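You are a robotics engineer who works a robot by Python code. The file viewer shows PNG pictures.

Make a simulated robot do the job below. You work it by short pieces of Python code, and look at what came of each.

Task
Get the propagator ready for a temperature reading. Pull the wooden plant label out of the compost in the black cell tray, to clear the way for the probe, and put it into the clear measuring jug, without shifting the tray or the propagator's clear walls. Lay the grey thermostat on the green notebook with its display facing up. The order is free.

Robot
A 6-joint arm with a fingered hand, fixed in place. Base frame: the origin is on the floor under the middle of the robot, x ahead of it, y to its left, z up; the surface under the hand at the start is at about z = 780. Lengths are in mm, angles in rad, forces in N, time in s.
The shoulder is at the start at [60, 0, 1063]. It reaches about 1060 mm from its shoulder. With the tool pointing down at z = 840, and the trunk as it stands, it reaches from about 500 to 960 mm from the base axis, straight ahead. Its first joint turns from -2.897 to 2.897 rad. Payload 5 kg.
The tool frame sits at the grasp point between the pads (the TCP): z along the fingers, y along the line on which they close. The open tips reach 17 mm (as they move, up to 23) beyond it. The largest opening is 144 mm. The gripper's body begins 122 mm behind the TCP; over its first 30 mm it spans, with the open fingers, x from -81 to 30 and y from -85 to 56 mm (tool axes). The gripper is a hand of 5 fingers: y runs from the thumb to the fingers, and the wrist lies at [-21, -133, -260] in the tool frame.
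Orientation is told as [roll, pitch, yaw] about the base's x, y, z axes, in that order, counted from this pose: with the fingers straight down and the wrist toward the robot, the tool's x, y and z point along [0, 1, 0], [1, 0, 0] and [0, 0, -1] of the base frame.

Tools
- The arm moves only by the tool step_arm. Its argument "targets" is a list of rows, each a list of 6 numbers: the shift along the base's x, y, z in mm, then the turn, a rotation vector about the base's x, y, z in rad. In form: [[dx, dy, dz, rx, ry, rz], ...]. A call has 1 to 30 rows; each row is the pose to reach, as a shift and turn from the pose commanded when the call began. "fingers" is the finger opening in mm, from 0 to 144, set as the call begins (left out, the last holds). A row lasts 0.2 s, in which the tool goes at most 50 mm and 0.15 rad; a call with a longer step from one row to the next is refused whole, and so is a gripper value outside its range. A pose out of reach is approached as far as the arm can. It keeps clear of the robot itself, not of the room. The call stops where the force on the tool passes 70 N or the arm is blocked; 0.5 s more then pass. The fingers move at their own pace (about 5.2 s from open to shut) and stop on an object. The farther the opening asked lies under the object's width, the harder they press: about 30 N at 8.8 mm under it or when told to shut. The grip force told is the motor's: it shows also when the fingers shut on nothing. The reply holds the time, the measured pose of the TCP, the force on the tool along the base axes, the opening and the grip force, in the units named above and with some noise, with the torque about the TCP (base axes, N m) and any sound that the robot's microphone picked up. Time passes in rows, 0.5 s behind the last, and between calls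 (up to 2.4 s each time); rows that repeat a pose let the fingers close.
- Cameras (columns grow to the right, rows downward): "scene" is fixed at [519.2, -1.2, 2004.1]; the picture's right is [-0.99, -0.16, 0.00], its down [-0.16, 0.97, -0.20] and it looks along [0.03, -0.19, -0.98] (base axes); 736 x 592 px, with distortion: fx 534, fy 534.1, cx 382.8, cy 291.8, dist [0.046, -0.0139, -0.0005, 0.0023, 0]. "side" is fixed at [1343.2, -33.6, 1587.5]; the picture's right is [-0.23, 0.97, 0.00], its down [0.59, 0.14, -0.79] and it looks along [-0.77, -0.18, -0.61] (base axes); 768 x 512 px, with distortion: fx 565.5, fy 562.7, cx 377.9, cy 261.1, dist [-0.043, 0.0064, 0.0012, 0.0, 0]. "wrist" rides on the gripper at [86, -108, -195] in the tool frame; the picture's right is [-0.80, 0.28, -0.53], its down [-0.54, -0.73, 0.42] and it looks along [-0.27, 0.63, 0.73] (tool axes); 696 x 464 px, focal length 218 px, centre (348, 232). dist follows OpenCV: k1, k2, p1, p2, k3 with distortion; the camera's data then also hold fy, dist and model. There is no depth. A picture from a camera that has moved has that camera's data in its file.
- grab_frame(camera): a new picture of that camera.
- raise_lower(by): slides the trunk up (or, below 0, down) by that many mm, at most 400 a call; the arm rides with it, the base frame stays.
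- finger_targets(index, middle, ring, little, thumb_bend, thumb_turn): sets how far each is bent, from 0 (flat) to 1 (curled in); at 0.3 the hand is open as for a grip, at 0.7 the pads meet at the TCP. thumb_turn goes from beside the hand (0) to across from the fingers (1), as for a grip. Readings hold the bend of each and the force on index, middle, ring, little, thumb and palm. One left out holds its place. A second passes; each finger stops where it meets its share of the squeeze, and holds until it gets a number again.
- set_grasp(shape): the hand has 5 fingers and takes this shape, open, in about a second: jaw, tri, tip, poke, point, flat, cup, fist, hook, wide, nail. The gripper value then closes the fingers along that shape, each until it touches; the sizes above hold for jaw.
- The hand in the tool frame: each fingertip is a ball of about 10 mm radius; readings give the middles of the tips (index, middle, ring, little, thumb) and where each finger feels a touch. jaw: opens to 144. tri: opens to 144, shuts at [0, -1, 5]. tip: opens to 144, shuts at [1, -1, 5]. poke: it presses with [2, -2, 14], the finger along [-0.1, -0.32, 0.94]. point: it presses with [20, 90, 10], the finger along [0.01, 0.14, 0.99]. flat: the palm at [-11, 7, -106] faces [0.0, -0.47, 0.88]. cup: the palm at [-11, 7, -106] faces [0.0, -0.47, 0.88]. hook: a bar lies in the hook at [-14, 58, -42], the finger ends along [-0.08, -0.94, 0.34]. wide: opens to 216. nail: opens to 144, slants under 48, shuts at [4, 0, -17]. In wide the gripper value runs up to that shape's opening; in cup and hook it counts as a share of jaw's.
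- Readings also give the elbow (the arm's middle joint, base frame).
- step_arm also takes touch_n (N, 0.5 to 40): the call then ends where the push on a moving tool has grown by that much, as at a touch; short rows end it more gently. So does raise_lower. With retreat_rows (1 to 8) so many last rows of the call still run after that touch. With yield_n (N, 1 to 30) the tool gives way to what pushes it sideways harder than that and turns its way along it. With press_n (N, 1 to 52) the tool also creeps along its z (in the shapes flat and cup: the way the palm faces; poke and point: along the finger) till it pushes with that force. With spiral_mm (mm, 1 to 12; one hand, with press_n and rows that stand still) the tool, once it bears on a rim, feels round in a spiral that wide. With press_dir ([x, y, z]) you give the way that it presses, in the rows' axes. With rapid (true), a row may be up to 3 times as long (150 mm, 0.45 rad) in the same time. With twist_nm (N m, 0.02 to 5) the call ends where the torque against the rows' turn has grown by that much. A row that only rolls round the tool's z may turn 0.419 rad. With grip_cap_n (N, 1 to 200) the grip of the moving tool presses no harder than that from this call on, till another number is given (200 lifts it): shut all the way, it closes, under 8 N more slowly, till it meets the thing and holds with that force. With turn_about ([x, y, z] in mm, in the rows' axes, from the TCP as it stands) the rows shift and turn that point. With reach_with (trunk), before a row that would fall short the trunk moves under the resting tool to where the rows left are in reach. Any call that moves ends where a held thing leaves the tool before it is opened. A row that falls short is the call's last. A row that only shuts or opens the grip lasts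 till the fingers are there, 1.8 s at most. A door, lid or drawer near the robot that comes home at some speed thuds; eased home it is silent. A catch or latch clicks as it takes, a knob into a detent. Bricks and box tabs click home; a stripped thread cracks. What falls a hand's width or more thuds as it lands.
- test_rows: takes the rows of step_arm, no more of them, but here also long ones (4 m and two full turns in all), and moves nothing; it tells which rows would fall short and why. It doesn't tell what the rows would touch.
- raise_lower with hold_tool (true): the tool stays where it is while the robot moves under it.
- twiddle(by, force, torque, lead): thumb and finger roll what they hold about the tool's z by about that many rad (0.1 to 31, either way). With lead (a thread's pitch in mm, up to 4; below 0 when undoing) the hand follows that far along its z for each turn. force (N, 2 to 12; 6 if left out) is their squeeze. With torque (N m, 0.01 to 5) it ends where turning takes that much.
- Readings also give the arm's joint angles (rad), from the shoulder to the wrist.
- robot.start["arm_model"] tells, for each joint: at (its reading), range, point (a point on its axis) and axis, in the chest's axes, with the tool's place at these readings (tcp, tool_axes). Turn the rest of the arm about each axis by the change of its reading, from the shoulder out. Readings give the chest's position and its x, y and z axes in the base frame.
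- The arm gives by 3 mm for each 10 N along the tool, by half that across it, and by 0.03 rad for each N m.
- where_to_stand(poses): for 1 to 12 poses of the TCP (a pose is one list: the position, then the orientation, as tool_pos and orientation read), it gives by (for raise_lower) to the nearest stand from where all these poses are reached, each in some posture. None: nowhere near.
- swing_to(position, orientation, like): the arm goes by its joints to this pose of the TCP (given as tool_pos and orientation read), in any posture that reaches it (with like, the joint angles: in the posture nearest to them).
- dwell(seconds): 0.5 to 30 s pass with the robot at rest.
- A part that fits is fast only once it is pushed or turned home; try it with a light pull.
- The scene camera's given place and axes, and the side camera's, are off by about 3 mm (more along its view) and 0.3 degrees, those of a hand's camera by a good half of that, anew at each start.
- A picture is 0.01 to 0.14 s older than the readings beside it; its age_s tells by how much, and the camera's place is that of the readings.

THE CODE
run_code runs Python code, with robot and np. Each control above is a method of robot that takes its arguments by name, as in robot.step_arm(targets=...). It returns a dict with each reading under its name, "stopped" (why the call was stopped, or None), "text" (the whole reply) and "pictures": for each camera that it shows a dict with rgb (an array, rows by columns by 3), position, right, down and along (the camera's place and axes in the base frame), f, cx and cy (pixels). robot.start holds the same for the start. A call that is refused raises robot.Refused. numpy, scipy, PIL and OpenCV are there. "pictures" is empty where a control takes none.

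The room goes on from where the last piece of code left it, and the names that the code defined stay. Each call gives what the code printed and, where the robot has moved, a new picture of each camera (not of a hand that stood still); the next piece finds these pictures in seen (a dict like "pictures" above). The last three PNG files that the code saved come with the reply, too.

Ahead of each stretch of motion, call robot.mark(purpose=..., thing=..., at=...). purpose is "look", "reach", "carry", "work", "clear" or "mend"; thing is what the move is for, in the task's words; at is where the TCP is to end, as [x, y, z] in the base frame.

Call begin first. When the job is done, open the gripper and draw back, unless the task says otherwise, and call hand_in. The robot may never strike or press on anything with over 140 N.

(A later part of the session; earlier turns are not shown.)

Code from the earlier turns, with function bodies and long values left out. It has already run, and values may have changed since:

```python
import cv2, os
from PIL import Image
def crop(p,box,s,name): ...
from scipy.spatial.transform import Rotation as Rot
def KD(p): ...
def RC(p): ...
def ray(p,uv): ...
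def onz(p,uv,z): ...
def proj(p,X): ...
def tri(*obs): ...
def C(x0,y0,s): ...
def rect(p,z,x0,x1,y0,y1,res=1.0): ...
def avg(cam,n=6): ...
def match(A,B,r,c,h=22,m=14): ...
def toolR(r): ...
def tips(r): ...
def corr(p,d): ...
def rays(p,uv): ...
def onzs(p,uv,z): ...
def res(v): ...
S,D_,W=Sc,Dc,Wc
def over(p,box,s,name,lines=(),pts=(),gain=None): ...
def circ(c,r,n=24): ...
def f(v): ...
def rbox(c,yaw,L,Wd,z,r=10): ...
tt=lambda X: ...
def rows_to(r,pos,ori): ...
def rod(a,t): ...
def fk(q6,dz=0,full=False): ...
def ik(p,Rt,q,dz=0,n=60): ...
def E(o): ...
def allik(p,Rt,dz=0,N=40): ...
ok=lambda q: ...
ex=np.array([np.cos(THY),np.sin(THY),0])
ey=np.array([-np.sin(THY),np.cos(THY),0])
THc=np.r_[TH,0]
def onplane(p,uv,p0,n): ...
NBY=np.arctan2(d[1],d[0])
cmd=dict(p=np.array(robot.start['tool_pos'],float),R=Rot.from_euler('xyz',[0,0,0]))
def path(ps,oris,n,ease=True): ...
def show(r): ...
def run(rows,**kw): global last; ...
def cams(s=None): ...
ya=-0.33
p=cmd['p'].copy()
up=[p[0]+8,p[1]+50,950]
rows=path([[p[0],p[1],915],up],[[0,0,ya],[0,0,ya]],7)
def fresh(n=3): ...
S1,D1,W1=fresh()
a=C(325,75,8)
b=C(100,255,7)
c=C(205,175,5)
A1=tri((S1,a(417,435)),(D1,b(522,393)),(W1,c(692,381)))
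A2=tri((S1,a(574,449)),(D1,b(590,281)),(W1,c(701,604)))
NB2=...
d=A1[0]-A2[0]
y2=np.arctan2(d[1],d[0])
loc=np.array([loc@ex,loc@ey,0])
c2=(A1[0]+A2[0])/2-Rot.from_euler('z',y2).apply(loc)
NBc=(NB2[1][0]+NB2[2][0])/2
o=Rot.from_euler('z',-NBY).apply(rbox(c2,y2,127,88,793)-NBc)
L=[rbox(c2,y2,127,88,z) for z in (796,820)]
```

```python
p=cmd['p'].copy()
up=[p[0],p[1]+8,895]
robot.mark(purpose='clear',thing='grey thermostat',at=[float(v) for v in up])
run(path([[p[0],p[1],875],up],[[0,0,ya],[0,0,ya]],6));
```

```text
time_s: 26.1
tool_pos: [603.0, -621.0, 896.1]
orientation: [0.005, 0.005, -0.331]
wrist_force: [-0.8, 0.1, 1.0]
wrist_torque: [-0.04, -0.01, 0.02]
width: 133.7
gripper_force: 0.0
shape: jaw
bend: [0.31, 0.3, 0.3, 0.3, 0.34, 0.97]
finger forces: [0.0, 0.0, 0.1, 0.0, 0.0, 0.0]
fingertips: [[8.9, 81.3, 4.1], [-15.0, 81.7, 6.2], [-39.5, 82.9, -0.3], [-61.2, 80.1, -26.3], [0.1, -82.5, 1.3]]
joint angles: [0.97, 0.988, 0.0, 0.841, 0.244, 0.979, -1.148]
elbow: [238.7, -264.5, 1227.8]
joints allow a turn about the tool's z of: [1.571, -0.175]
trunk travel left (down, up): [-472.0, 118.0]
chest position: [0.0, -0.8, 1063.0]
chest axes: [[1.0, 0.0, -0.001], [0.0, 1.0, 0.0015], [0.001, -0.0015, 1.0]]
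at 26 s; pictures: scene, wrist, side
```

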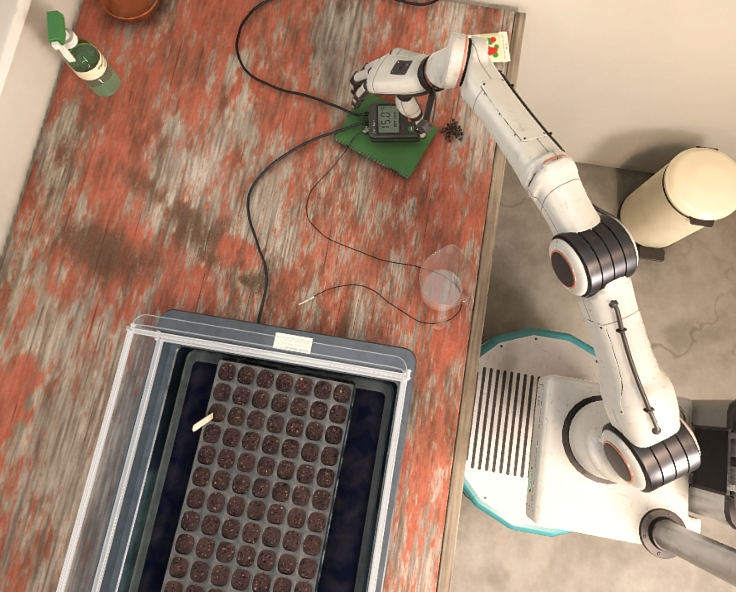

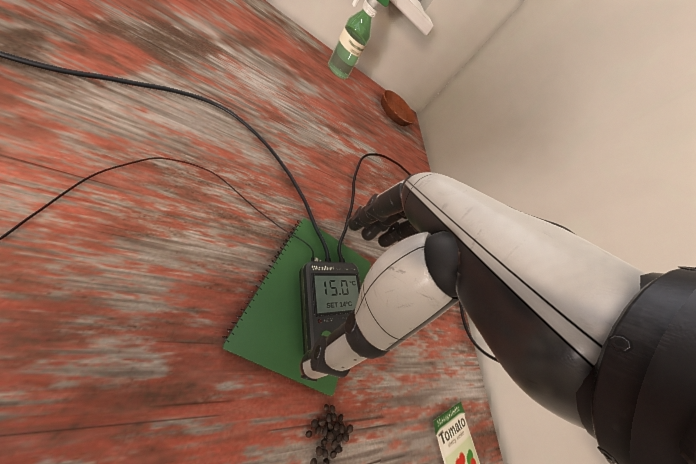

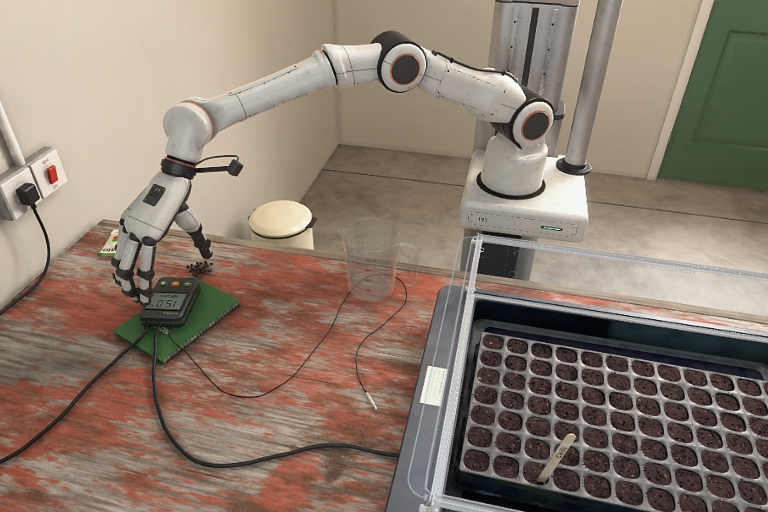

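```python
Sa,Da,Wa=cams()
S1,D1,W1=fresh(4)
over(W1,(210,200,400,410),5,'a.png')
over(D1,(100,255,250,375),7,'b.png')
over(S1,(325,75,445,185),8,'c.png')
for n,A,B,bx in (('side',Da,D1,(275,330,140,205)),('wrist',Wa,W1,(255,330,295,355))):
    f=lambda p:cv2.cvtColor(p['rgb'][bx[0]:bx[1],bx[2]:bx[3]],cv2.COLOR_RGB2GRAY).astype('f4')
    print(n,cv2.findTransformECC(f(A),f(B),np.eye(2,3,dtype='f4'),cv2.MOTION_EUCLIDEAN))
```

```text
side (0.9998101481670947, array([[ 1.  ,  0.  , -0.02],
       [-0.  ,  1.  ,  0.02]], dtype=float32))
wrist (0.9986598771484162, array([[ 1.  , -0.  ,  0.02],
       [ 0.  ,  1.  , -0.1 ]], dtype=float32))
at 33 s; pictures: a.png, b.png, c.png
```

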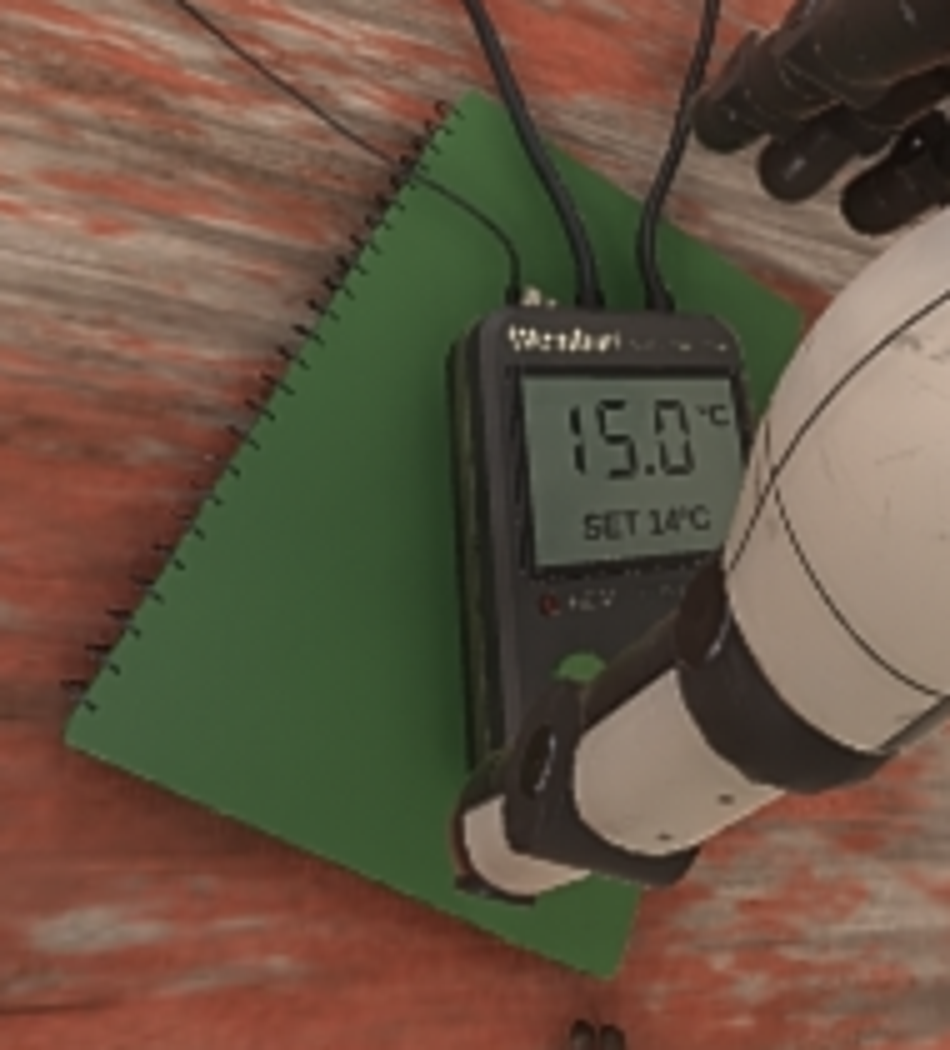

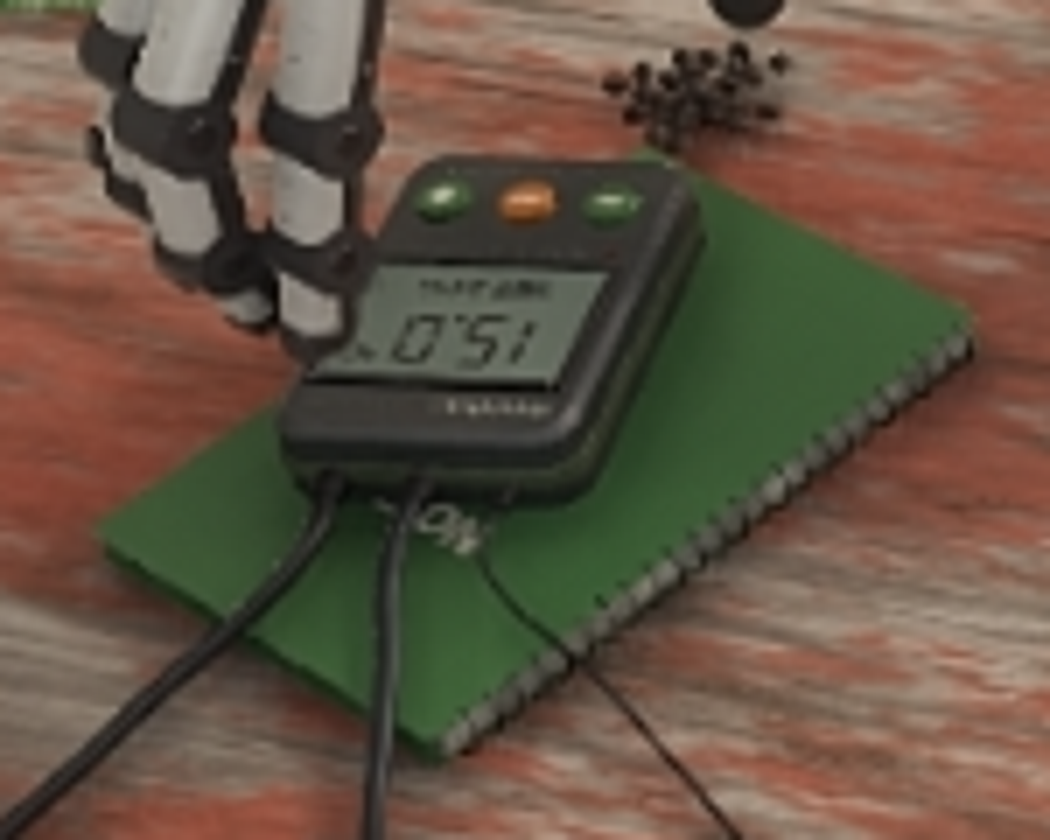

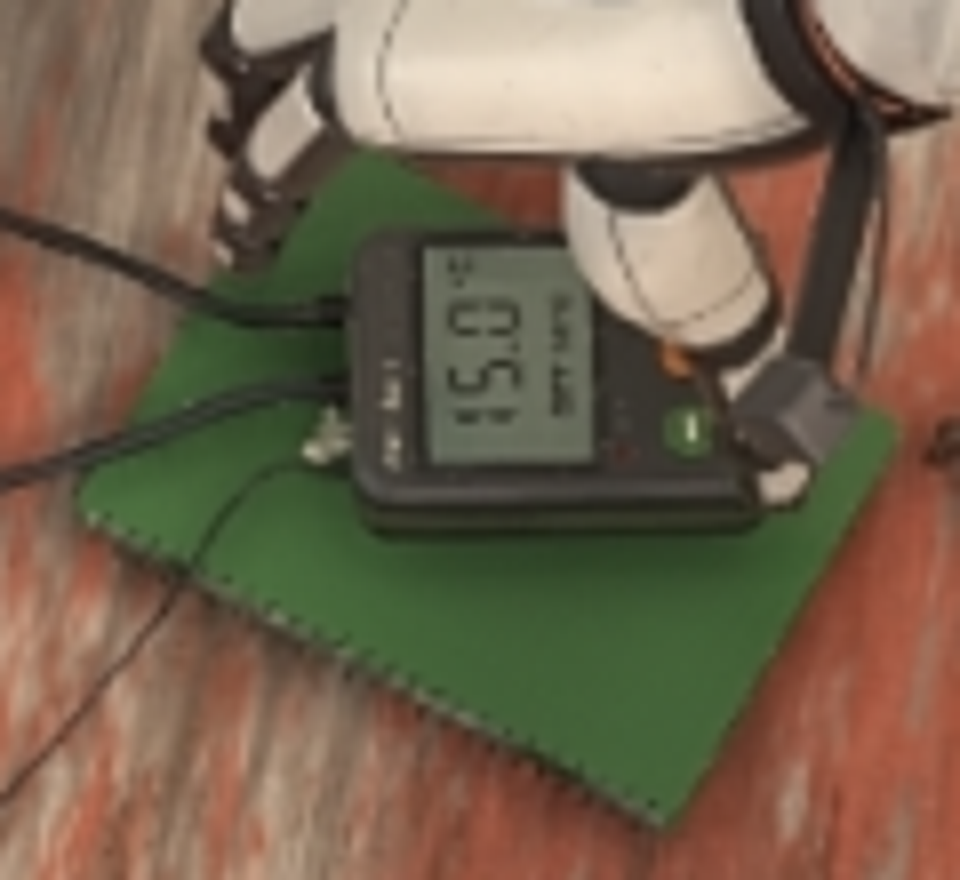

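```python
a=C(325,75,8);b=C(100,255,7);c=C(210,200,5)
A1=tri((S1,a(432,464)),(D1,b(553,385)),(W1,c(522,376)));A2=tri((S1,a(592,462)),(D1,b(611,270)),(W1,c(538,567)));A3=tri((S1,a(424,246)),(D1,b(307,376)),(W1,c(730,380)));print(A1,A2,A3)
d=A1[0]-A2[0];y2=np.arctan2(d[1],d[0]);d=A1[0]-A3[0];y3=np.arctan2(d[1],d[0])-np.pi/2;print(y2,y3);y2=(y2+y3)/2
c2=(A1[0]+A2[0])/2-Rot.from_euler('z',y2).apply(loc);print(c2,Rot.from_euler('z',-NBY).apply(c2-NBc))
o=Rot.from_euler('z',-NBY).apply(rbox(c2,y2,127,88,793)-NBc);print(o.min(0),o.max(0))
ar,_=cv2.intersectConvexConvex(o[:-1,:2].astype('f4'),np.array([[105,74],[-105,74],[-105,-74],[105,-74]],'f4'));print(ar/cv2.contourArea(o[:-1,:2].astype('f4')))
LT=np.array([855.8,109.3,965.3]);LB=np.array([858.7,89.1,849.])
def labout(LT,LB,yaw,w=14):
    ax=(LT-LB)/np.linalg.norm(LT-LB);wv=np.array([-np.sin(yaw),np.cos(yaw),0]);wv-=ax*(wv@ax);wv/=np.linalg.norm(wv)
    t=np.linspace(0,np.pi,9)
    return np.vstack([LB+wv*w/2,LT-ax*w/2+np.outer(np.cos(t),wv)*w/2+np.outer(np.sin(t),ax)*w/2,LB-wv*w/2,LB+wv*w/2])
L=[labout(LT,LB,0.19,15)]
over(S1,(185,402,225,440),24,'a.png',lines=L)
over(D1,(528,425,588,492),14,'b.png',lines=L)
over(W,(140,0,195,70),14,'c.png',lines=L)
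```

```text
(array([ 624.89, -614.06,  824.45]), array([1.13, 0.42, 0.9 ])) (array([ 576.87, -621.97,  825.8 ]), array([0.05, 0.16, 0.17])) (array([ 638.24, -684.11,  823.46]), array([0.42, 1.7 , 1.41]))
0.163362007781179 0.18845293290413045
[ 592.11 -653.44  825.12] [ -8.85 -27.02  30.26]
[-82.1  -93.31  -1.86] [64.4  39.27 -1.86]
0.9469697637000236
at 33 s; pictures: a.png, b.png, c.png
```

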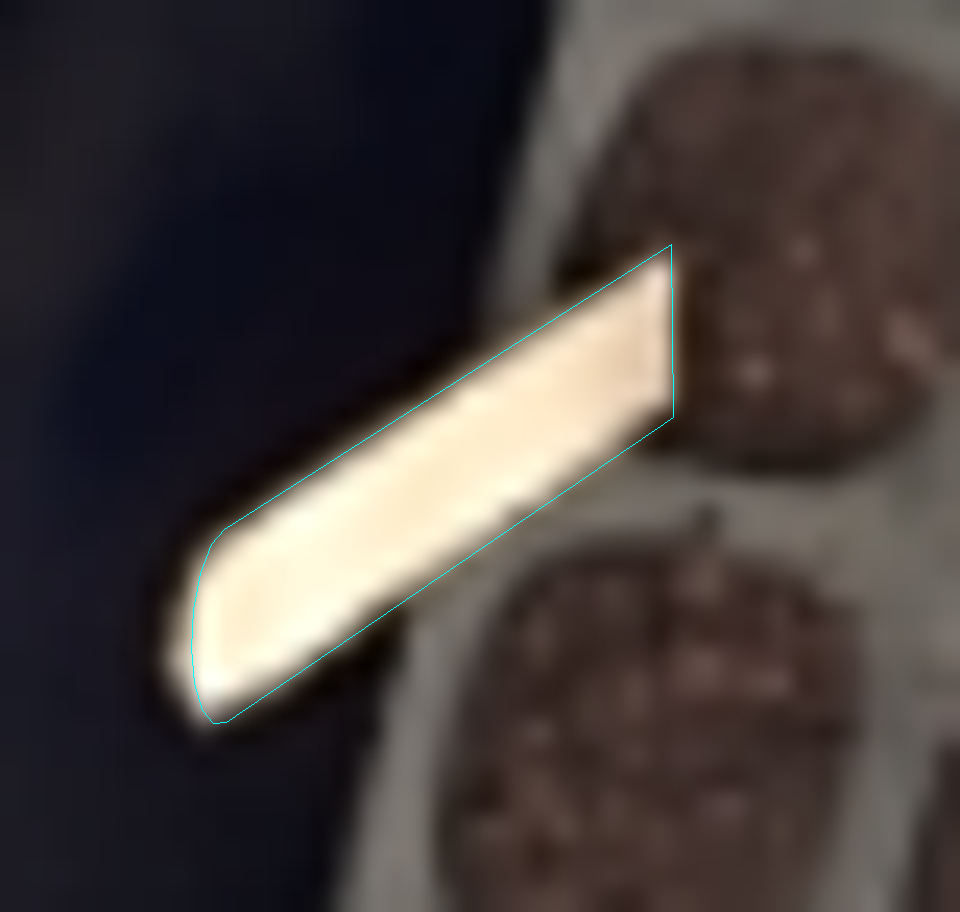

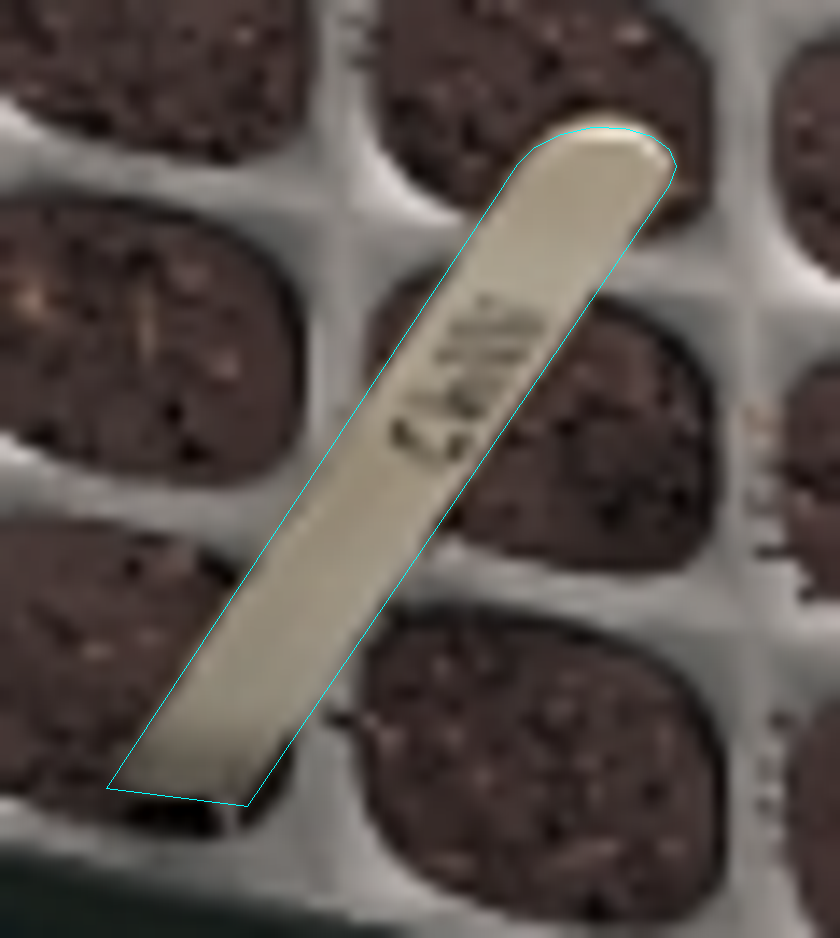

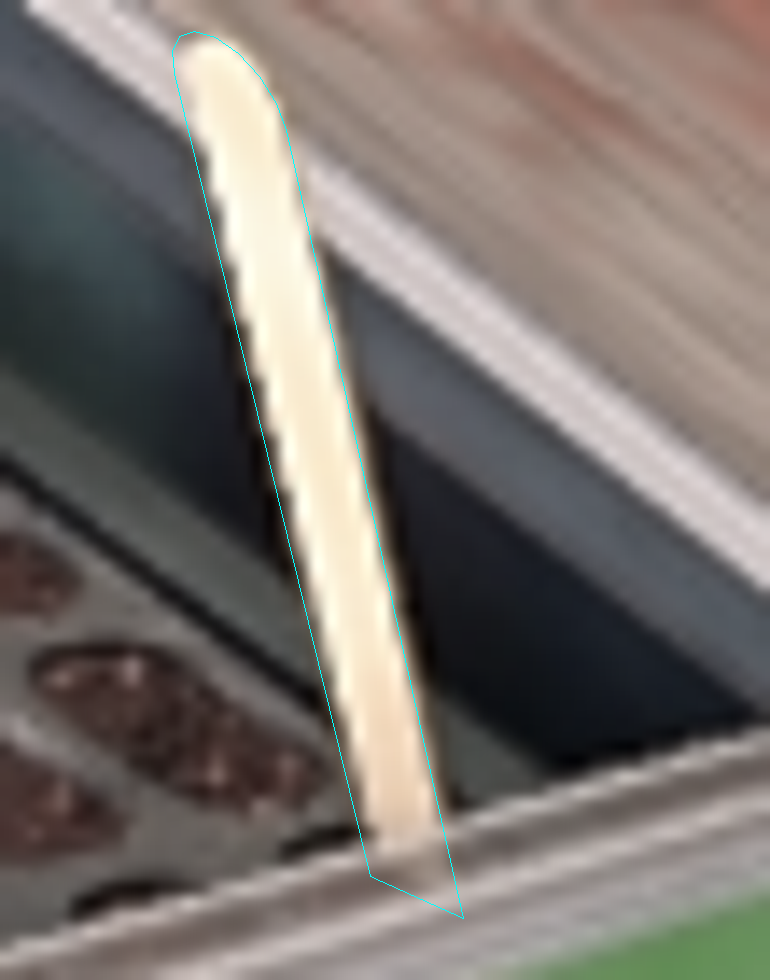

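```python
LT=np.array([856.3,109.3,965.8]);LAX=(LT-LB)/np.linalg.norm(LT-LB);LY=0.16
Rl=E([0,0,LY])
G=LT-20*LAX-Rl@np.array([1,-1,5.])
pre=G+np.array([0,0,48])
rows=path([[630,-540,1075],[pre[0]-12,pre[1]-20,1105],pre],[[0,0,-0.28],[0,0,LY],[0,0,LY]],30)
print(np.linalg.norm(np.diff(rows[:,:3],axis=0),axis=1).max());print(rows[:,:3]+cmd['p'])
t=robot.test_rows(targets=rows.tolist())['text'];print(t)
```

```text
45.33849305938981
[[ 602.24 -618.63  897.16]
 [ 603.3  -615.63  903.57]
 [ 605.17 -610.32  913.97]
 [ 608.01 -602.24  927.93]
 [ 612.   -590.84  944.79]
 [ 617.33 -575.59  963.67]
 [ 624.15 -556.04  983.53]
 [ 632.51 -532.01 1003.28]
 [ 642.37 -503.64 1021.94]
 [ 653.59 -471.3  1038.76]
 [ 665.96 -435.59 1053.28]
 [ 679.27 -397.15 1065.31]
 [ 693.27 -356.68 1074.82]
 [ 707.74 -314.84 1081.95]
 [ 722.46 -272.24 1086.9 ]
 [ 737.23 -229.49 1089.9 ]
 [ 751.88 -187.13 1091.46]
 [ 766.26 -145.71 1091.83]
 [ 780.22 -105.69 1090.82]
 [ 793.59  -67.59 1088.24]
 [ 806.2   -31.9  1083.9 ]
 [ 817.87    0.82 1077.6 ]
 [ 828.41   29.99 1069.18]
 [ 837.59   54.94 1058.57]
 [ 845.14   74.91 1045.97]
 [ 850.79   89.3  1032.23]
 [ 854.51   98.18 1019.  ]
 [ 856.6   102.71 1008.27]
 [ 857.57  104.59 1001.43]
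 [ 857.85  105.06  999.1 ]]
every row is in reach
fingertips at the last pose, as now bent (base frame): [[936.0, 126.0, 996.0], [941.0, 102.0, 994.0], [946.0, 79.0, 1000.0], [946.0, 56.0, 1026.0], [776.0, 91.0, 998.0]]
at 35 s; pictures: scene, wrist, side
```

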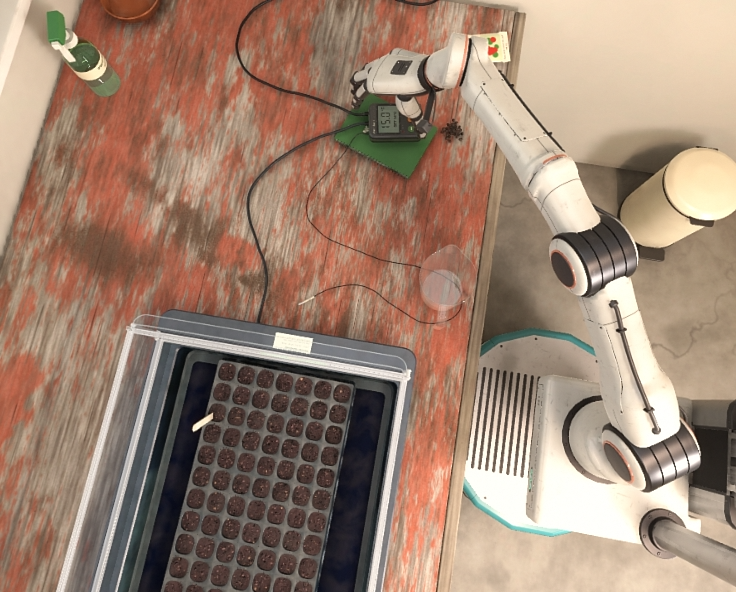

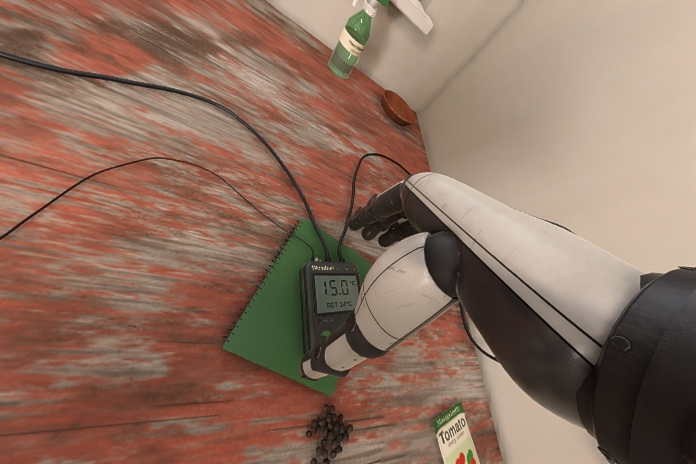

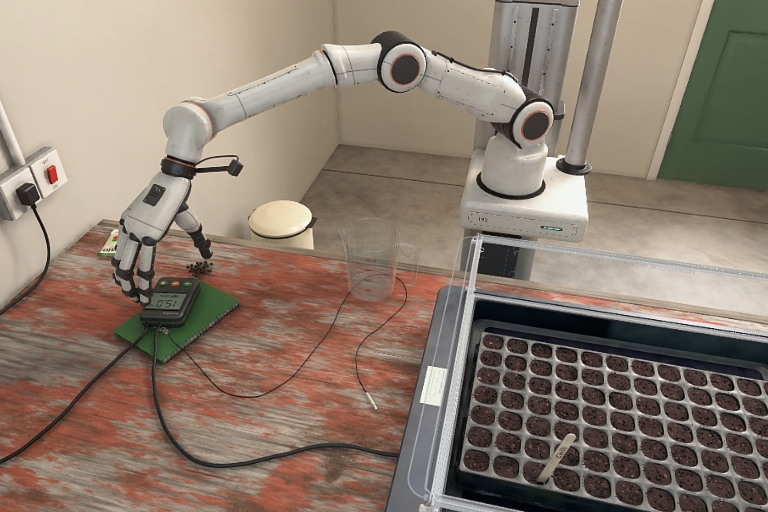

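```python
robot.mark(purpose='reach',thing='wooden plant label',at=[float(v) for v in G])
r1=robot.set_grasp(shape='tip');print(r1['fingertips'],r1['stopped'])
run(rows,fingers=30);
```

```text
[[1.5, 78.6, 5.5], [-12.7, -5.4, -60.6], [-35.7, -10.4, -73.8], [-52.1, -13.3, -80.4], [0.1, -82.5, 1.3]] None
time_s: 44.3
tool_pos: [859.2, 105.4, 999.2]
orientation: [0.001, 0.011, 0.155]
wrist_force: [-0.1, -1.2, -0.3]
wrist_torque: [-0.04, 0.0, 0.03]
width: 35.6
gripper_force: 0.1
shape: tip
bend: [0.62, 0.93, 0.95, 0.96, 0.62, 1.0]
finger forces: [0.0, 0.0, 0.1, 0.0, 0.0, 0.0]
fingertips: [[10.0, 24.4, 6.0], [-20.0, -4.9, -67.1], [-36.3, -10.1, -78.2], [-51.5, -10.8, -88.0], [0.6, -25.6, 4.0]]
joint angles: [-0.093, 0.721, 0.0, 1.045, -0.169, 0.859, -0.314]
elbow: [324.0, 23.8, 1303.6]
joints allow a turn about the tool's z of: [1.047, -0.698]
trunk travel left (down, up): [-472.0, 118.0]
chest position: [2.2, 1.4, 1062.2]
chest axes: [[1.0, 0.0, -0.0018], [0.0, 1.0, -0.0006], [0.0018, 0.0006, 1.0]]
at 44 s; pictures: scene, wrist, side
```

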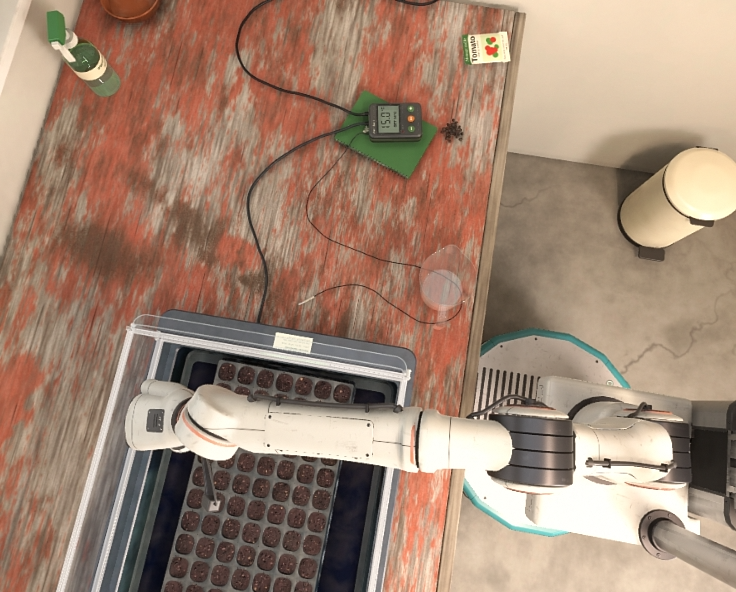

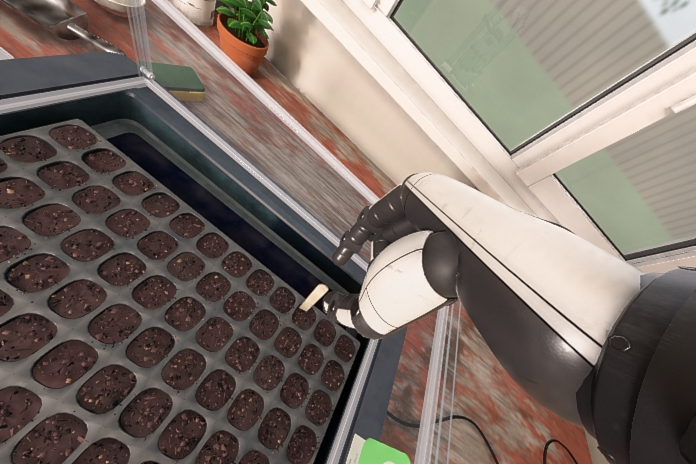

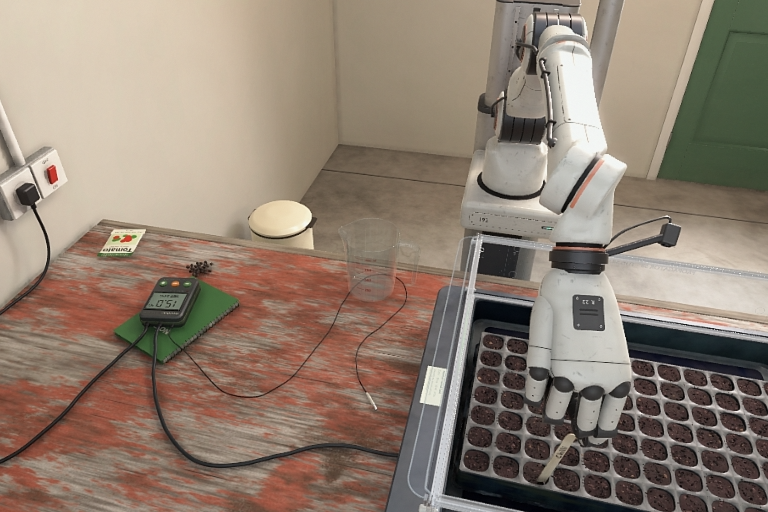

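```python
S1,D1,W1=fresh(2)
L=[labout(LT,LB,0.17,13.5)]
over(W1,(285,215,385,335),9,'a.png',lines=L,pts=[tips(last)])
over(D1,(520,360,640,495),8,'b.png',lines=L,pts=[tips(last)])
print(W1['position'],cams()[2]['position'])
```

```text
[ 736.3   174.58 1195.79] [ 736.3   174.58 1195.79]
at 44 s; pictures: a.png, b.png
```

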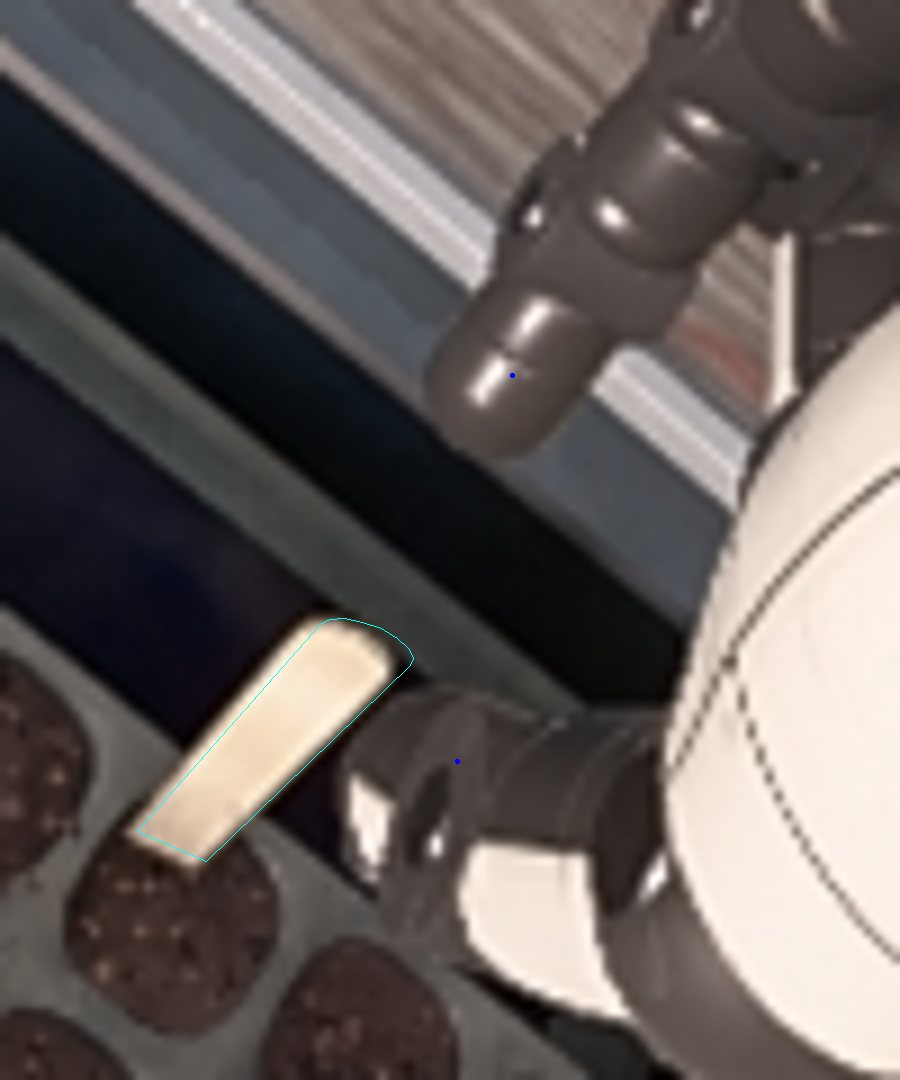

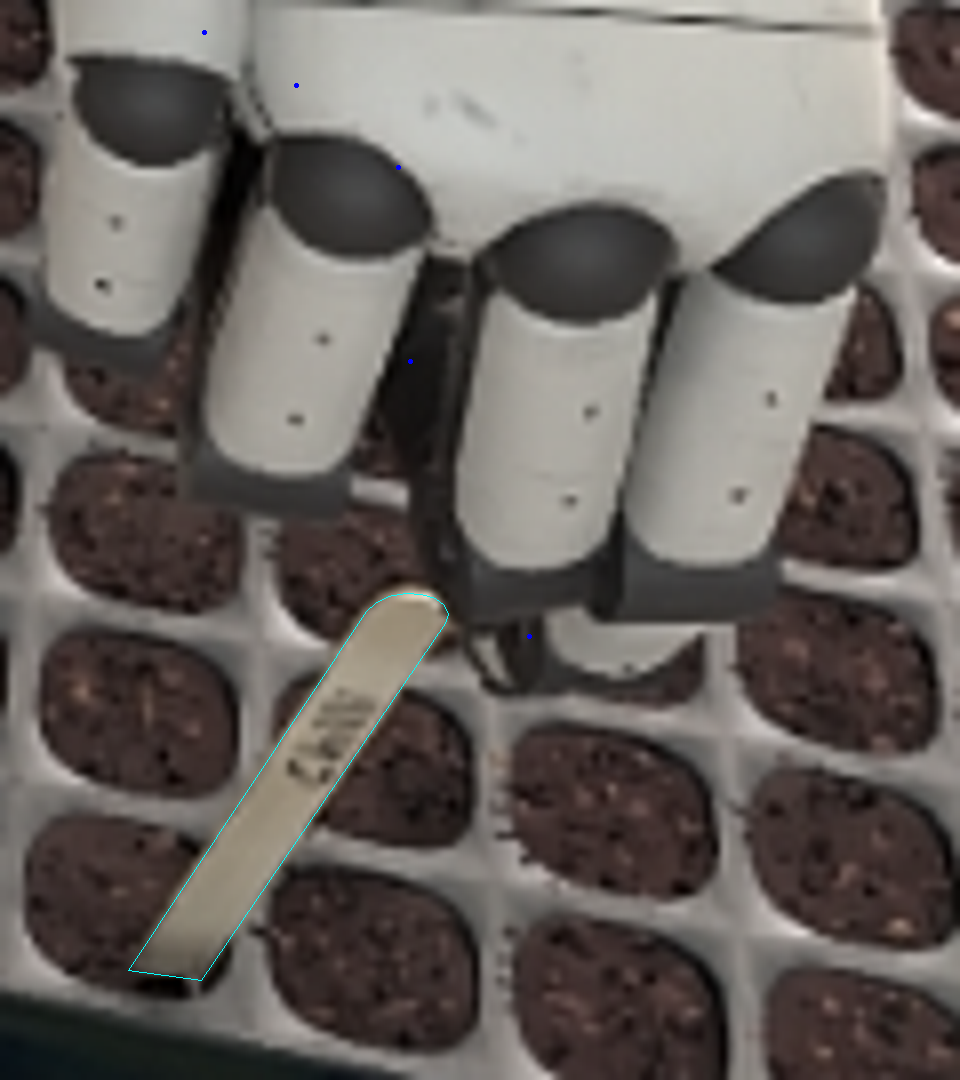

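```python
LT=np.array([856.3,110.0,965.8]);LB=np.array([858.7,89.8,849.]);LAX=(LT-LB)/np.linalg.norm(LT-LB)
HY=-0.2
Rl=E([0,0,HY]);PIN=np.array([5.0,-0.6,5.])
G=LT-20*LAX-Rl@PIN
rows=path([G+[0,0,22],G],[[0,0,HY]]*2,8)
robot.mark(purpose='reach',thing='wooden plant label',at=[float(v) for v in G])
run(rows,fingers=18);
Ln=np.array([np.cos(0.17),np.sin(0.17),0]);Ln-=LAX*(Ln@LAX);Ln/=np.linalg.norm(Ln);LF=np.c_[Ln,np.cross(LAX,Ln),LAX]
print((tips(last)[[0,4]]-LT)@LF,G)
```

```text
time_s: 47.1
tool_pos: [856.1, 100.8, 953.1]
orientation: [0.004, 0.007, -0.201]
wrist_force: [0.1, 0.1, 2.4]
wrist_torque: [0.05, -0.01, 0.01]
width: 19.5
gripper_force: 12.1
shape: tip
bend: [0.7, 1.0, 1.0, 1.0, 0.73, 1.0]
finger forces: [7.9, 0.0, 0.0, 0.0, 7.8, 0.0]
fingertips: [[3.9, 13.3, 3.2], [-14.0, -5.0, -82.9], [-35.5, -6.4, -93.3], [-53.1, -7.7, -99.9], [-1.5, -4.5, -0.2]]
touch: [[1.8, 5.8, 2.9], -, -, -, [0.8, 5.3, -0.1]]
joint angles: [-0.155, 0.73, 0.0, 1.147, -0.539, 0.791, 0.353]
elbow: [321.1, 41.5, 1300.2]
joints allow a turn about the tool's z of: [0.873, -1.222]
trunk travel left (down, up): [-472.0, 118.0]
chest position: [2.1, 1.6, 1062.2]
chest axes: [[1.0, 0.0, -0.0016], [0.0, 1.0, -0.0007], [0.0016, 0.0007, 1.0]]
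[[ 12.19  -7.31 -17.38]
 [ -6.37  -6.53 -13.86]] [856.3  101.57 951.1 ]
at 47 s; pictures: scene, wrist, side
```

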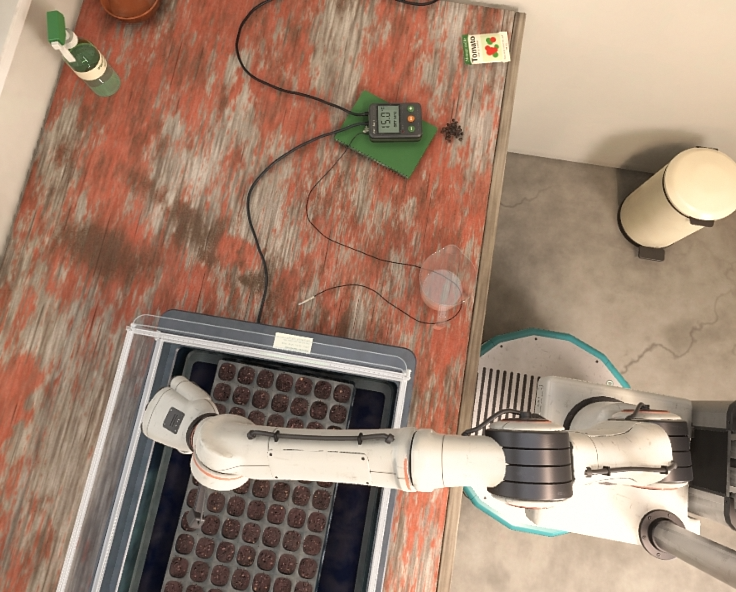

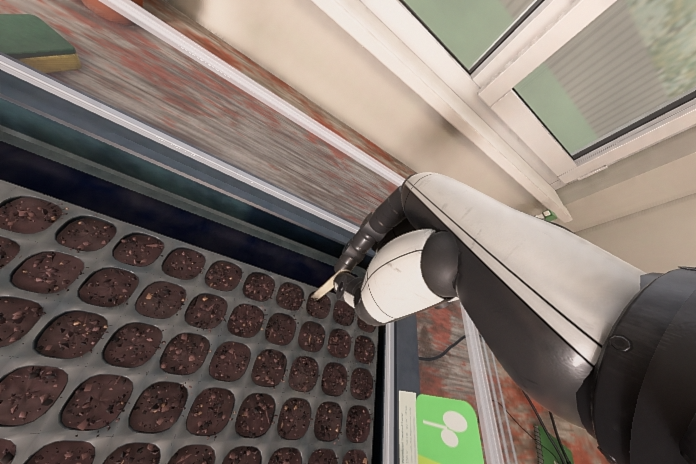

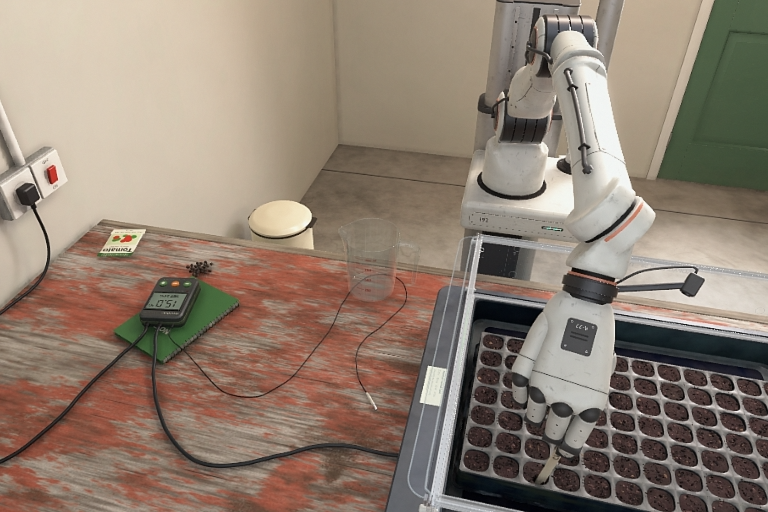

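```python
S1,D1,W1=fresh(3)
L=[labout(LT,LB,0.17,13.5)]
over(W1,(295,235,375,320),12,'a.png',lines=L,pts=[tips(last)])
over(D1,(520,410,600,495),12,'b.png',lines=L,pts=[tips(last)])
im=np.clip((W1['rgb'][235:320,295:375]/255.)**0.6*255,0,255).astype('u1');Image.fromarray(im).resize((960,1020),Image.BICUBIC).save('c.png')
```

```text
at 47 s; pictures: a.png, b.png, c.png
```

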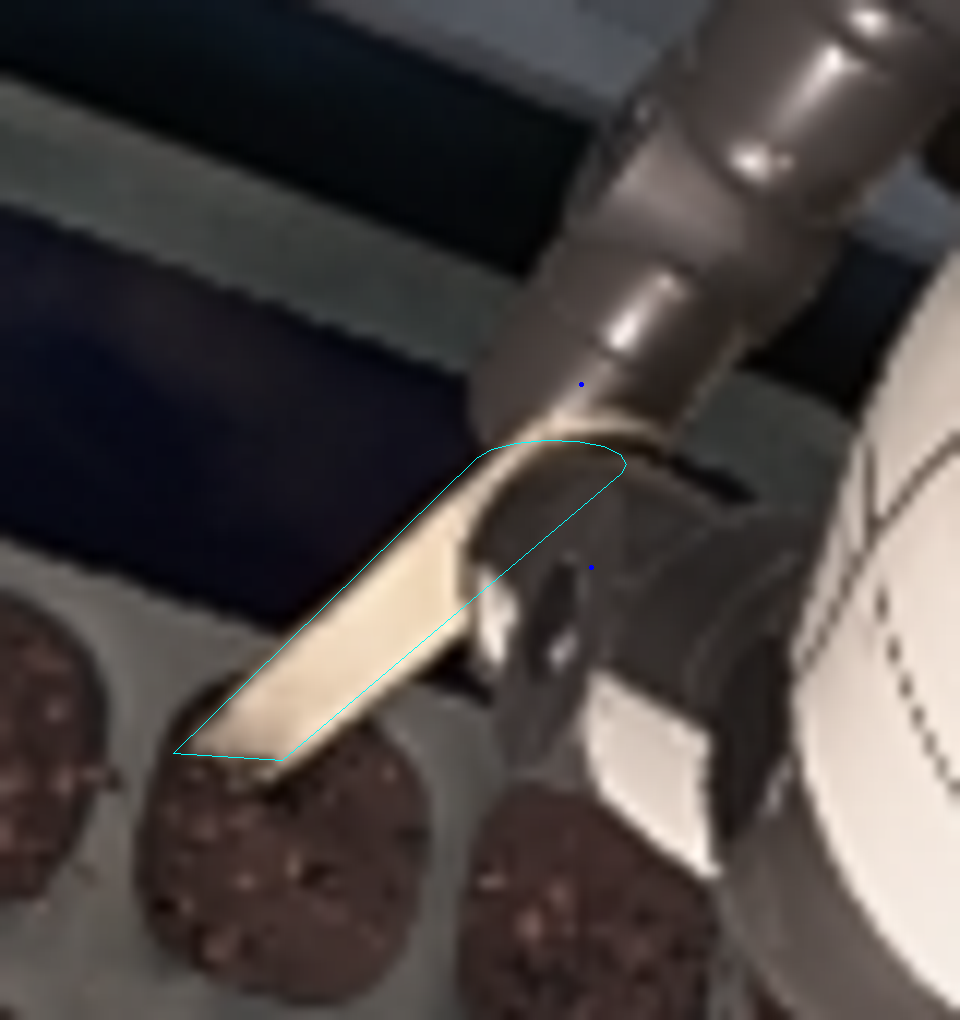

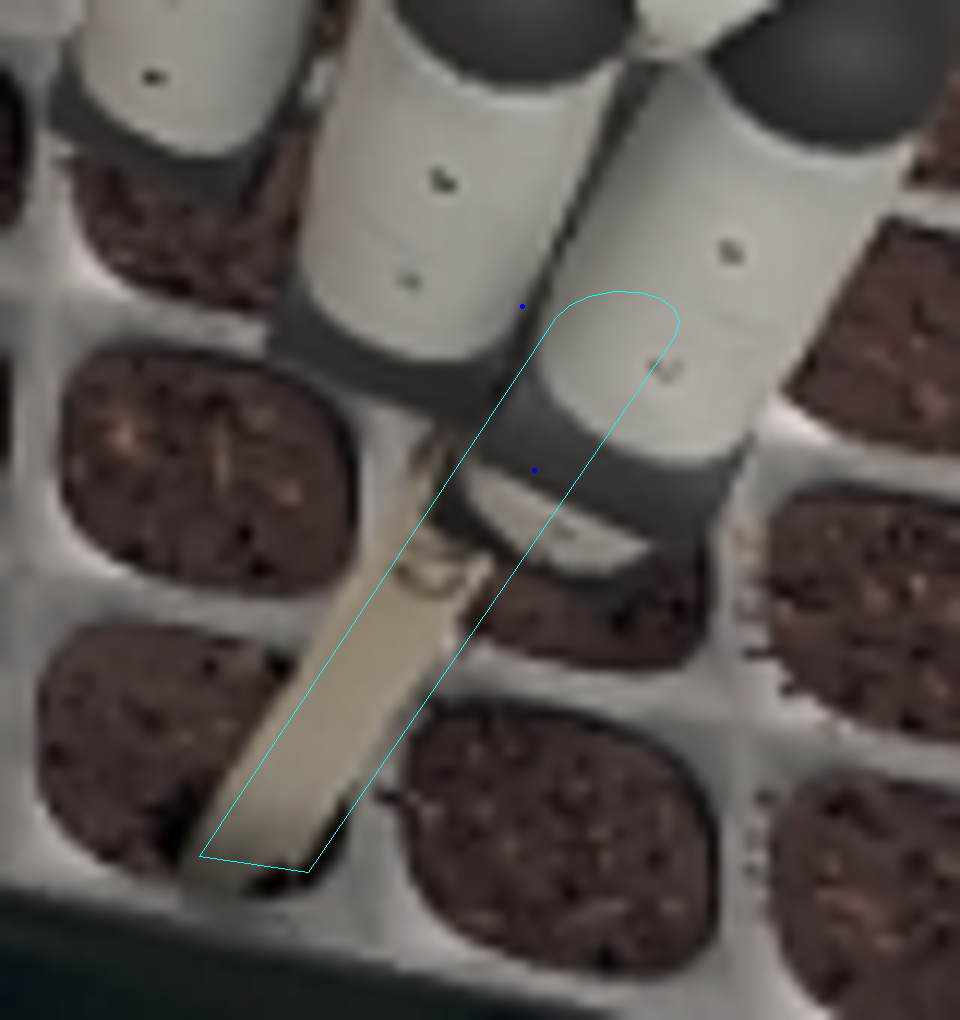

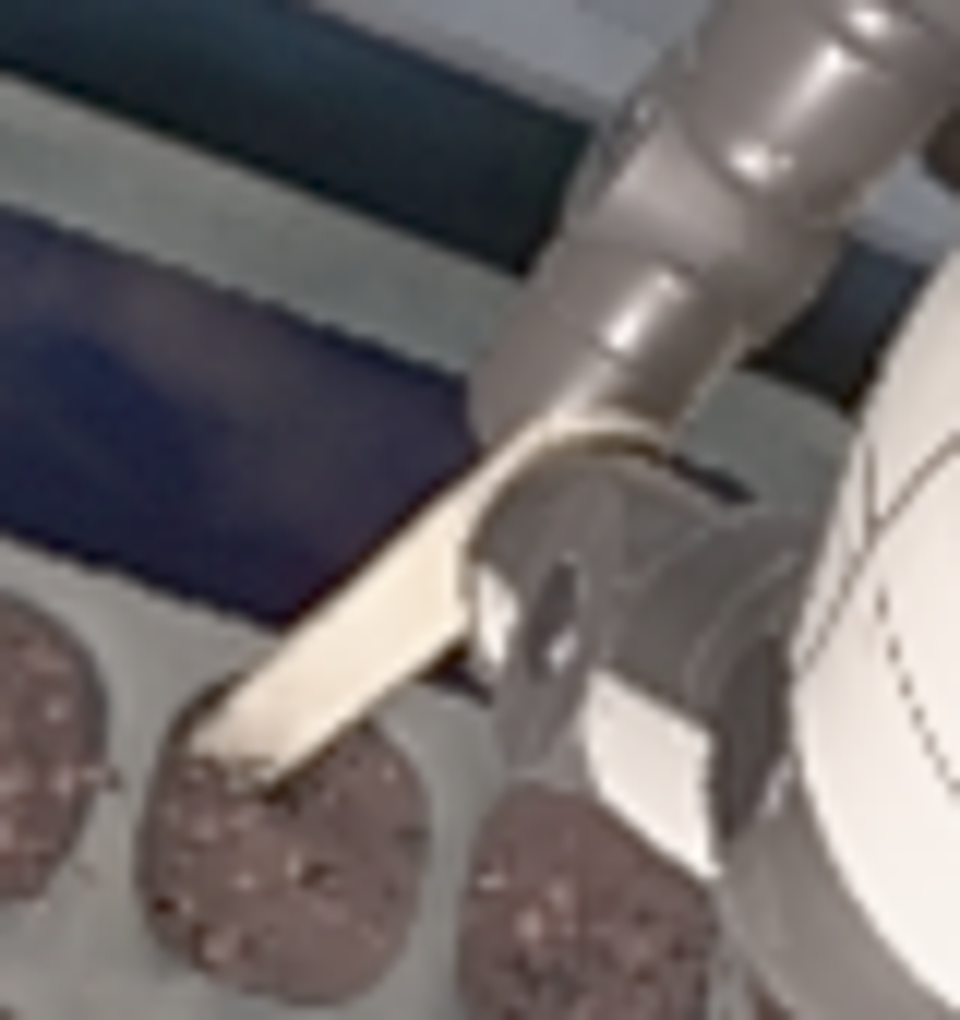

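```python
ax=np.array([1.0,15,103.]);ax/=np.linalg.norm(ax)
end=cmd['p']+60*ax
robot.mark(purpose='work',thing='wooden plant label',at=[float(v) for v in end])
run(np.zeros((1,6)),fingers=0,grip_cap_n=16);
ff=last['finger forces']
if ff[0]>5 and ff[4]>5 and abs(last['fingertips'][0][0]-3.9)<3 and abs(last['fingertips'][4][0]+1.5)<3:
    run([list(ax*s)+[0,0,0] for s in (2,5,9,14,19,24,29,34,39,44,49,54,58,60)],touch_n=10)
```

```text
time_s: 47.8
tool_pos: [856.0, 100.8, 953.0]
orientation: [0.004, 0.007, -0.201]
wrist_force: [0.3, -0.1, 0.5]
mean force: [0.16, 0.38, 1.29]
wrist_torque: [0.04, -0.01, 0.0]
width: 13.6
gripper_force: 16.0
shape: tip
bend: [0.7, 1.0, 1.0, 1.0, 0.72, 1.0]
finger forces: [8.4, 0.0, 0.0, 0.0, 8.3, 0.1]
fingertips: [[1.7, 12.8, 2.7], [-12.1, -3.1, -83.2], [-36.1, -5.8, -93.4], [-53.1, -7.7, -99.9], [-2.1, -4.3, 1.2]]
touch: [[0.0, 6.6, 3.4], -, -, -, [-0.4, 4.1, 0.7]]
joint angles: [-0.157, 0.73, 0.0, 1.147, -0.539, 0.791, 0.351]
elbow: [321.1, 41.5, 1300.2]
joints allow a turn about the tool's z of: [0.873, -1.222]
trunk travel left (down, up): [-472.0, 118.0]
chest position: [2.0, 1.6, 1062.2]
chest axes: [[1.0, 0.0, -0.0016], [0.0, 1.0, -0.0007], [0.0016, 0.0007, 1.0]]
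time_s: 51.1
tool_pos: [856.7, 109.0, 1010.9]
orientation: [0.004, 0.007, -0.201]
wrist_force: [-0.1, -0.6, -0.8]
wrist_torque: [-0.02, 0.02, 0.0]
width: 9.6
gripper_force: 15.8
shape: tip
bend: [0.71, 1.0, 1.0, 1.0, 0.72, 1.0]
finger forces: [8.5, 0.0, 0.0, 0.0, 8.5, 0.0]
fingertips: [[2.6, 10.0, 3.0], [-12.1, -3.1, -83.2], [-36.1, -5.8, -93.4], [-53.1, -7.7, -99.9], [-9.7, -2.2, 0.2]]
touch: [[-2.5, 4.7, 1.7], -, -, -, [-3.8, 3.7, 1.3]]
joint angles: [-0.169, 0.709, 0.0, 1.038, -0.55, 0.942, 0.265]
elbow: [314.4, 44.3, 1307.4]
joints allow a turn about the tool's z of: [0.698, -1.047]
trunk travel left (down, up): [-472.0, 118.0]
chest position: [2.2, 1.6, 1062.2]
chest axes: [[1.0, 0.0, -0.0017], [0.0, 1.0, -0.0007], [0.0017, 0.0007, 1.0]]
at 51 s; pictures: scene, wrist, side
```

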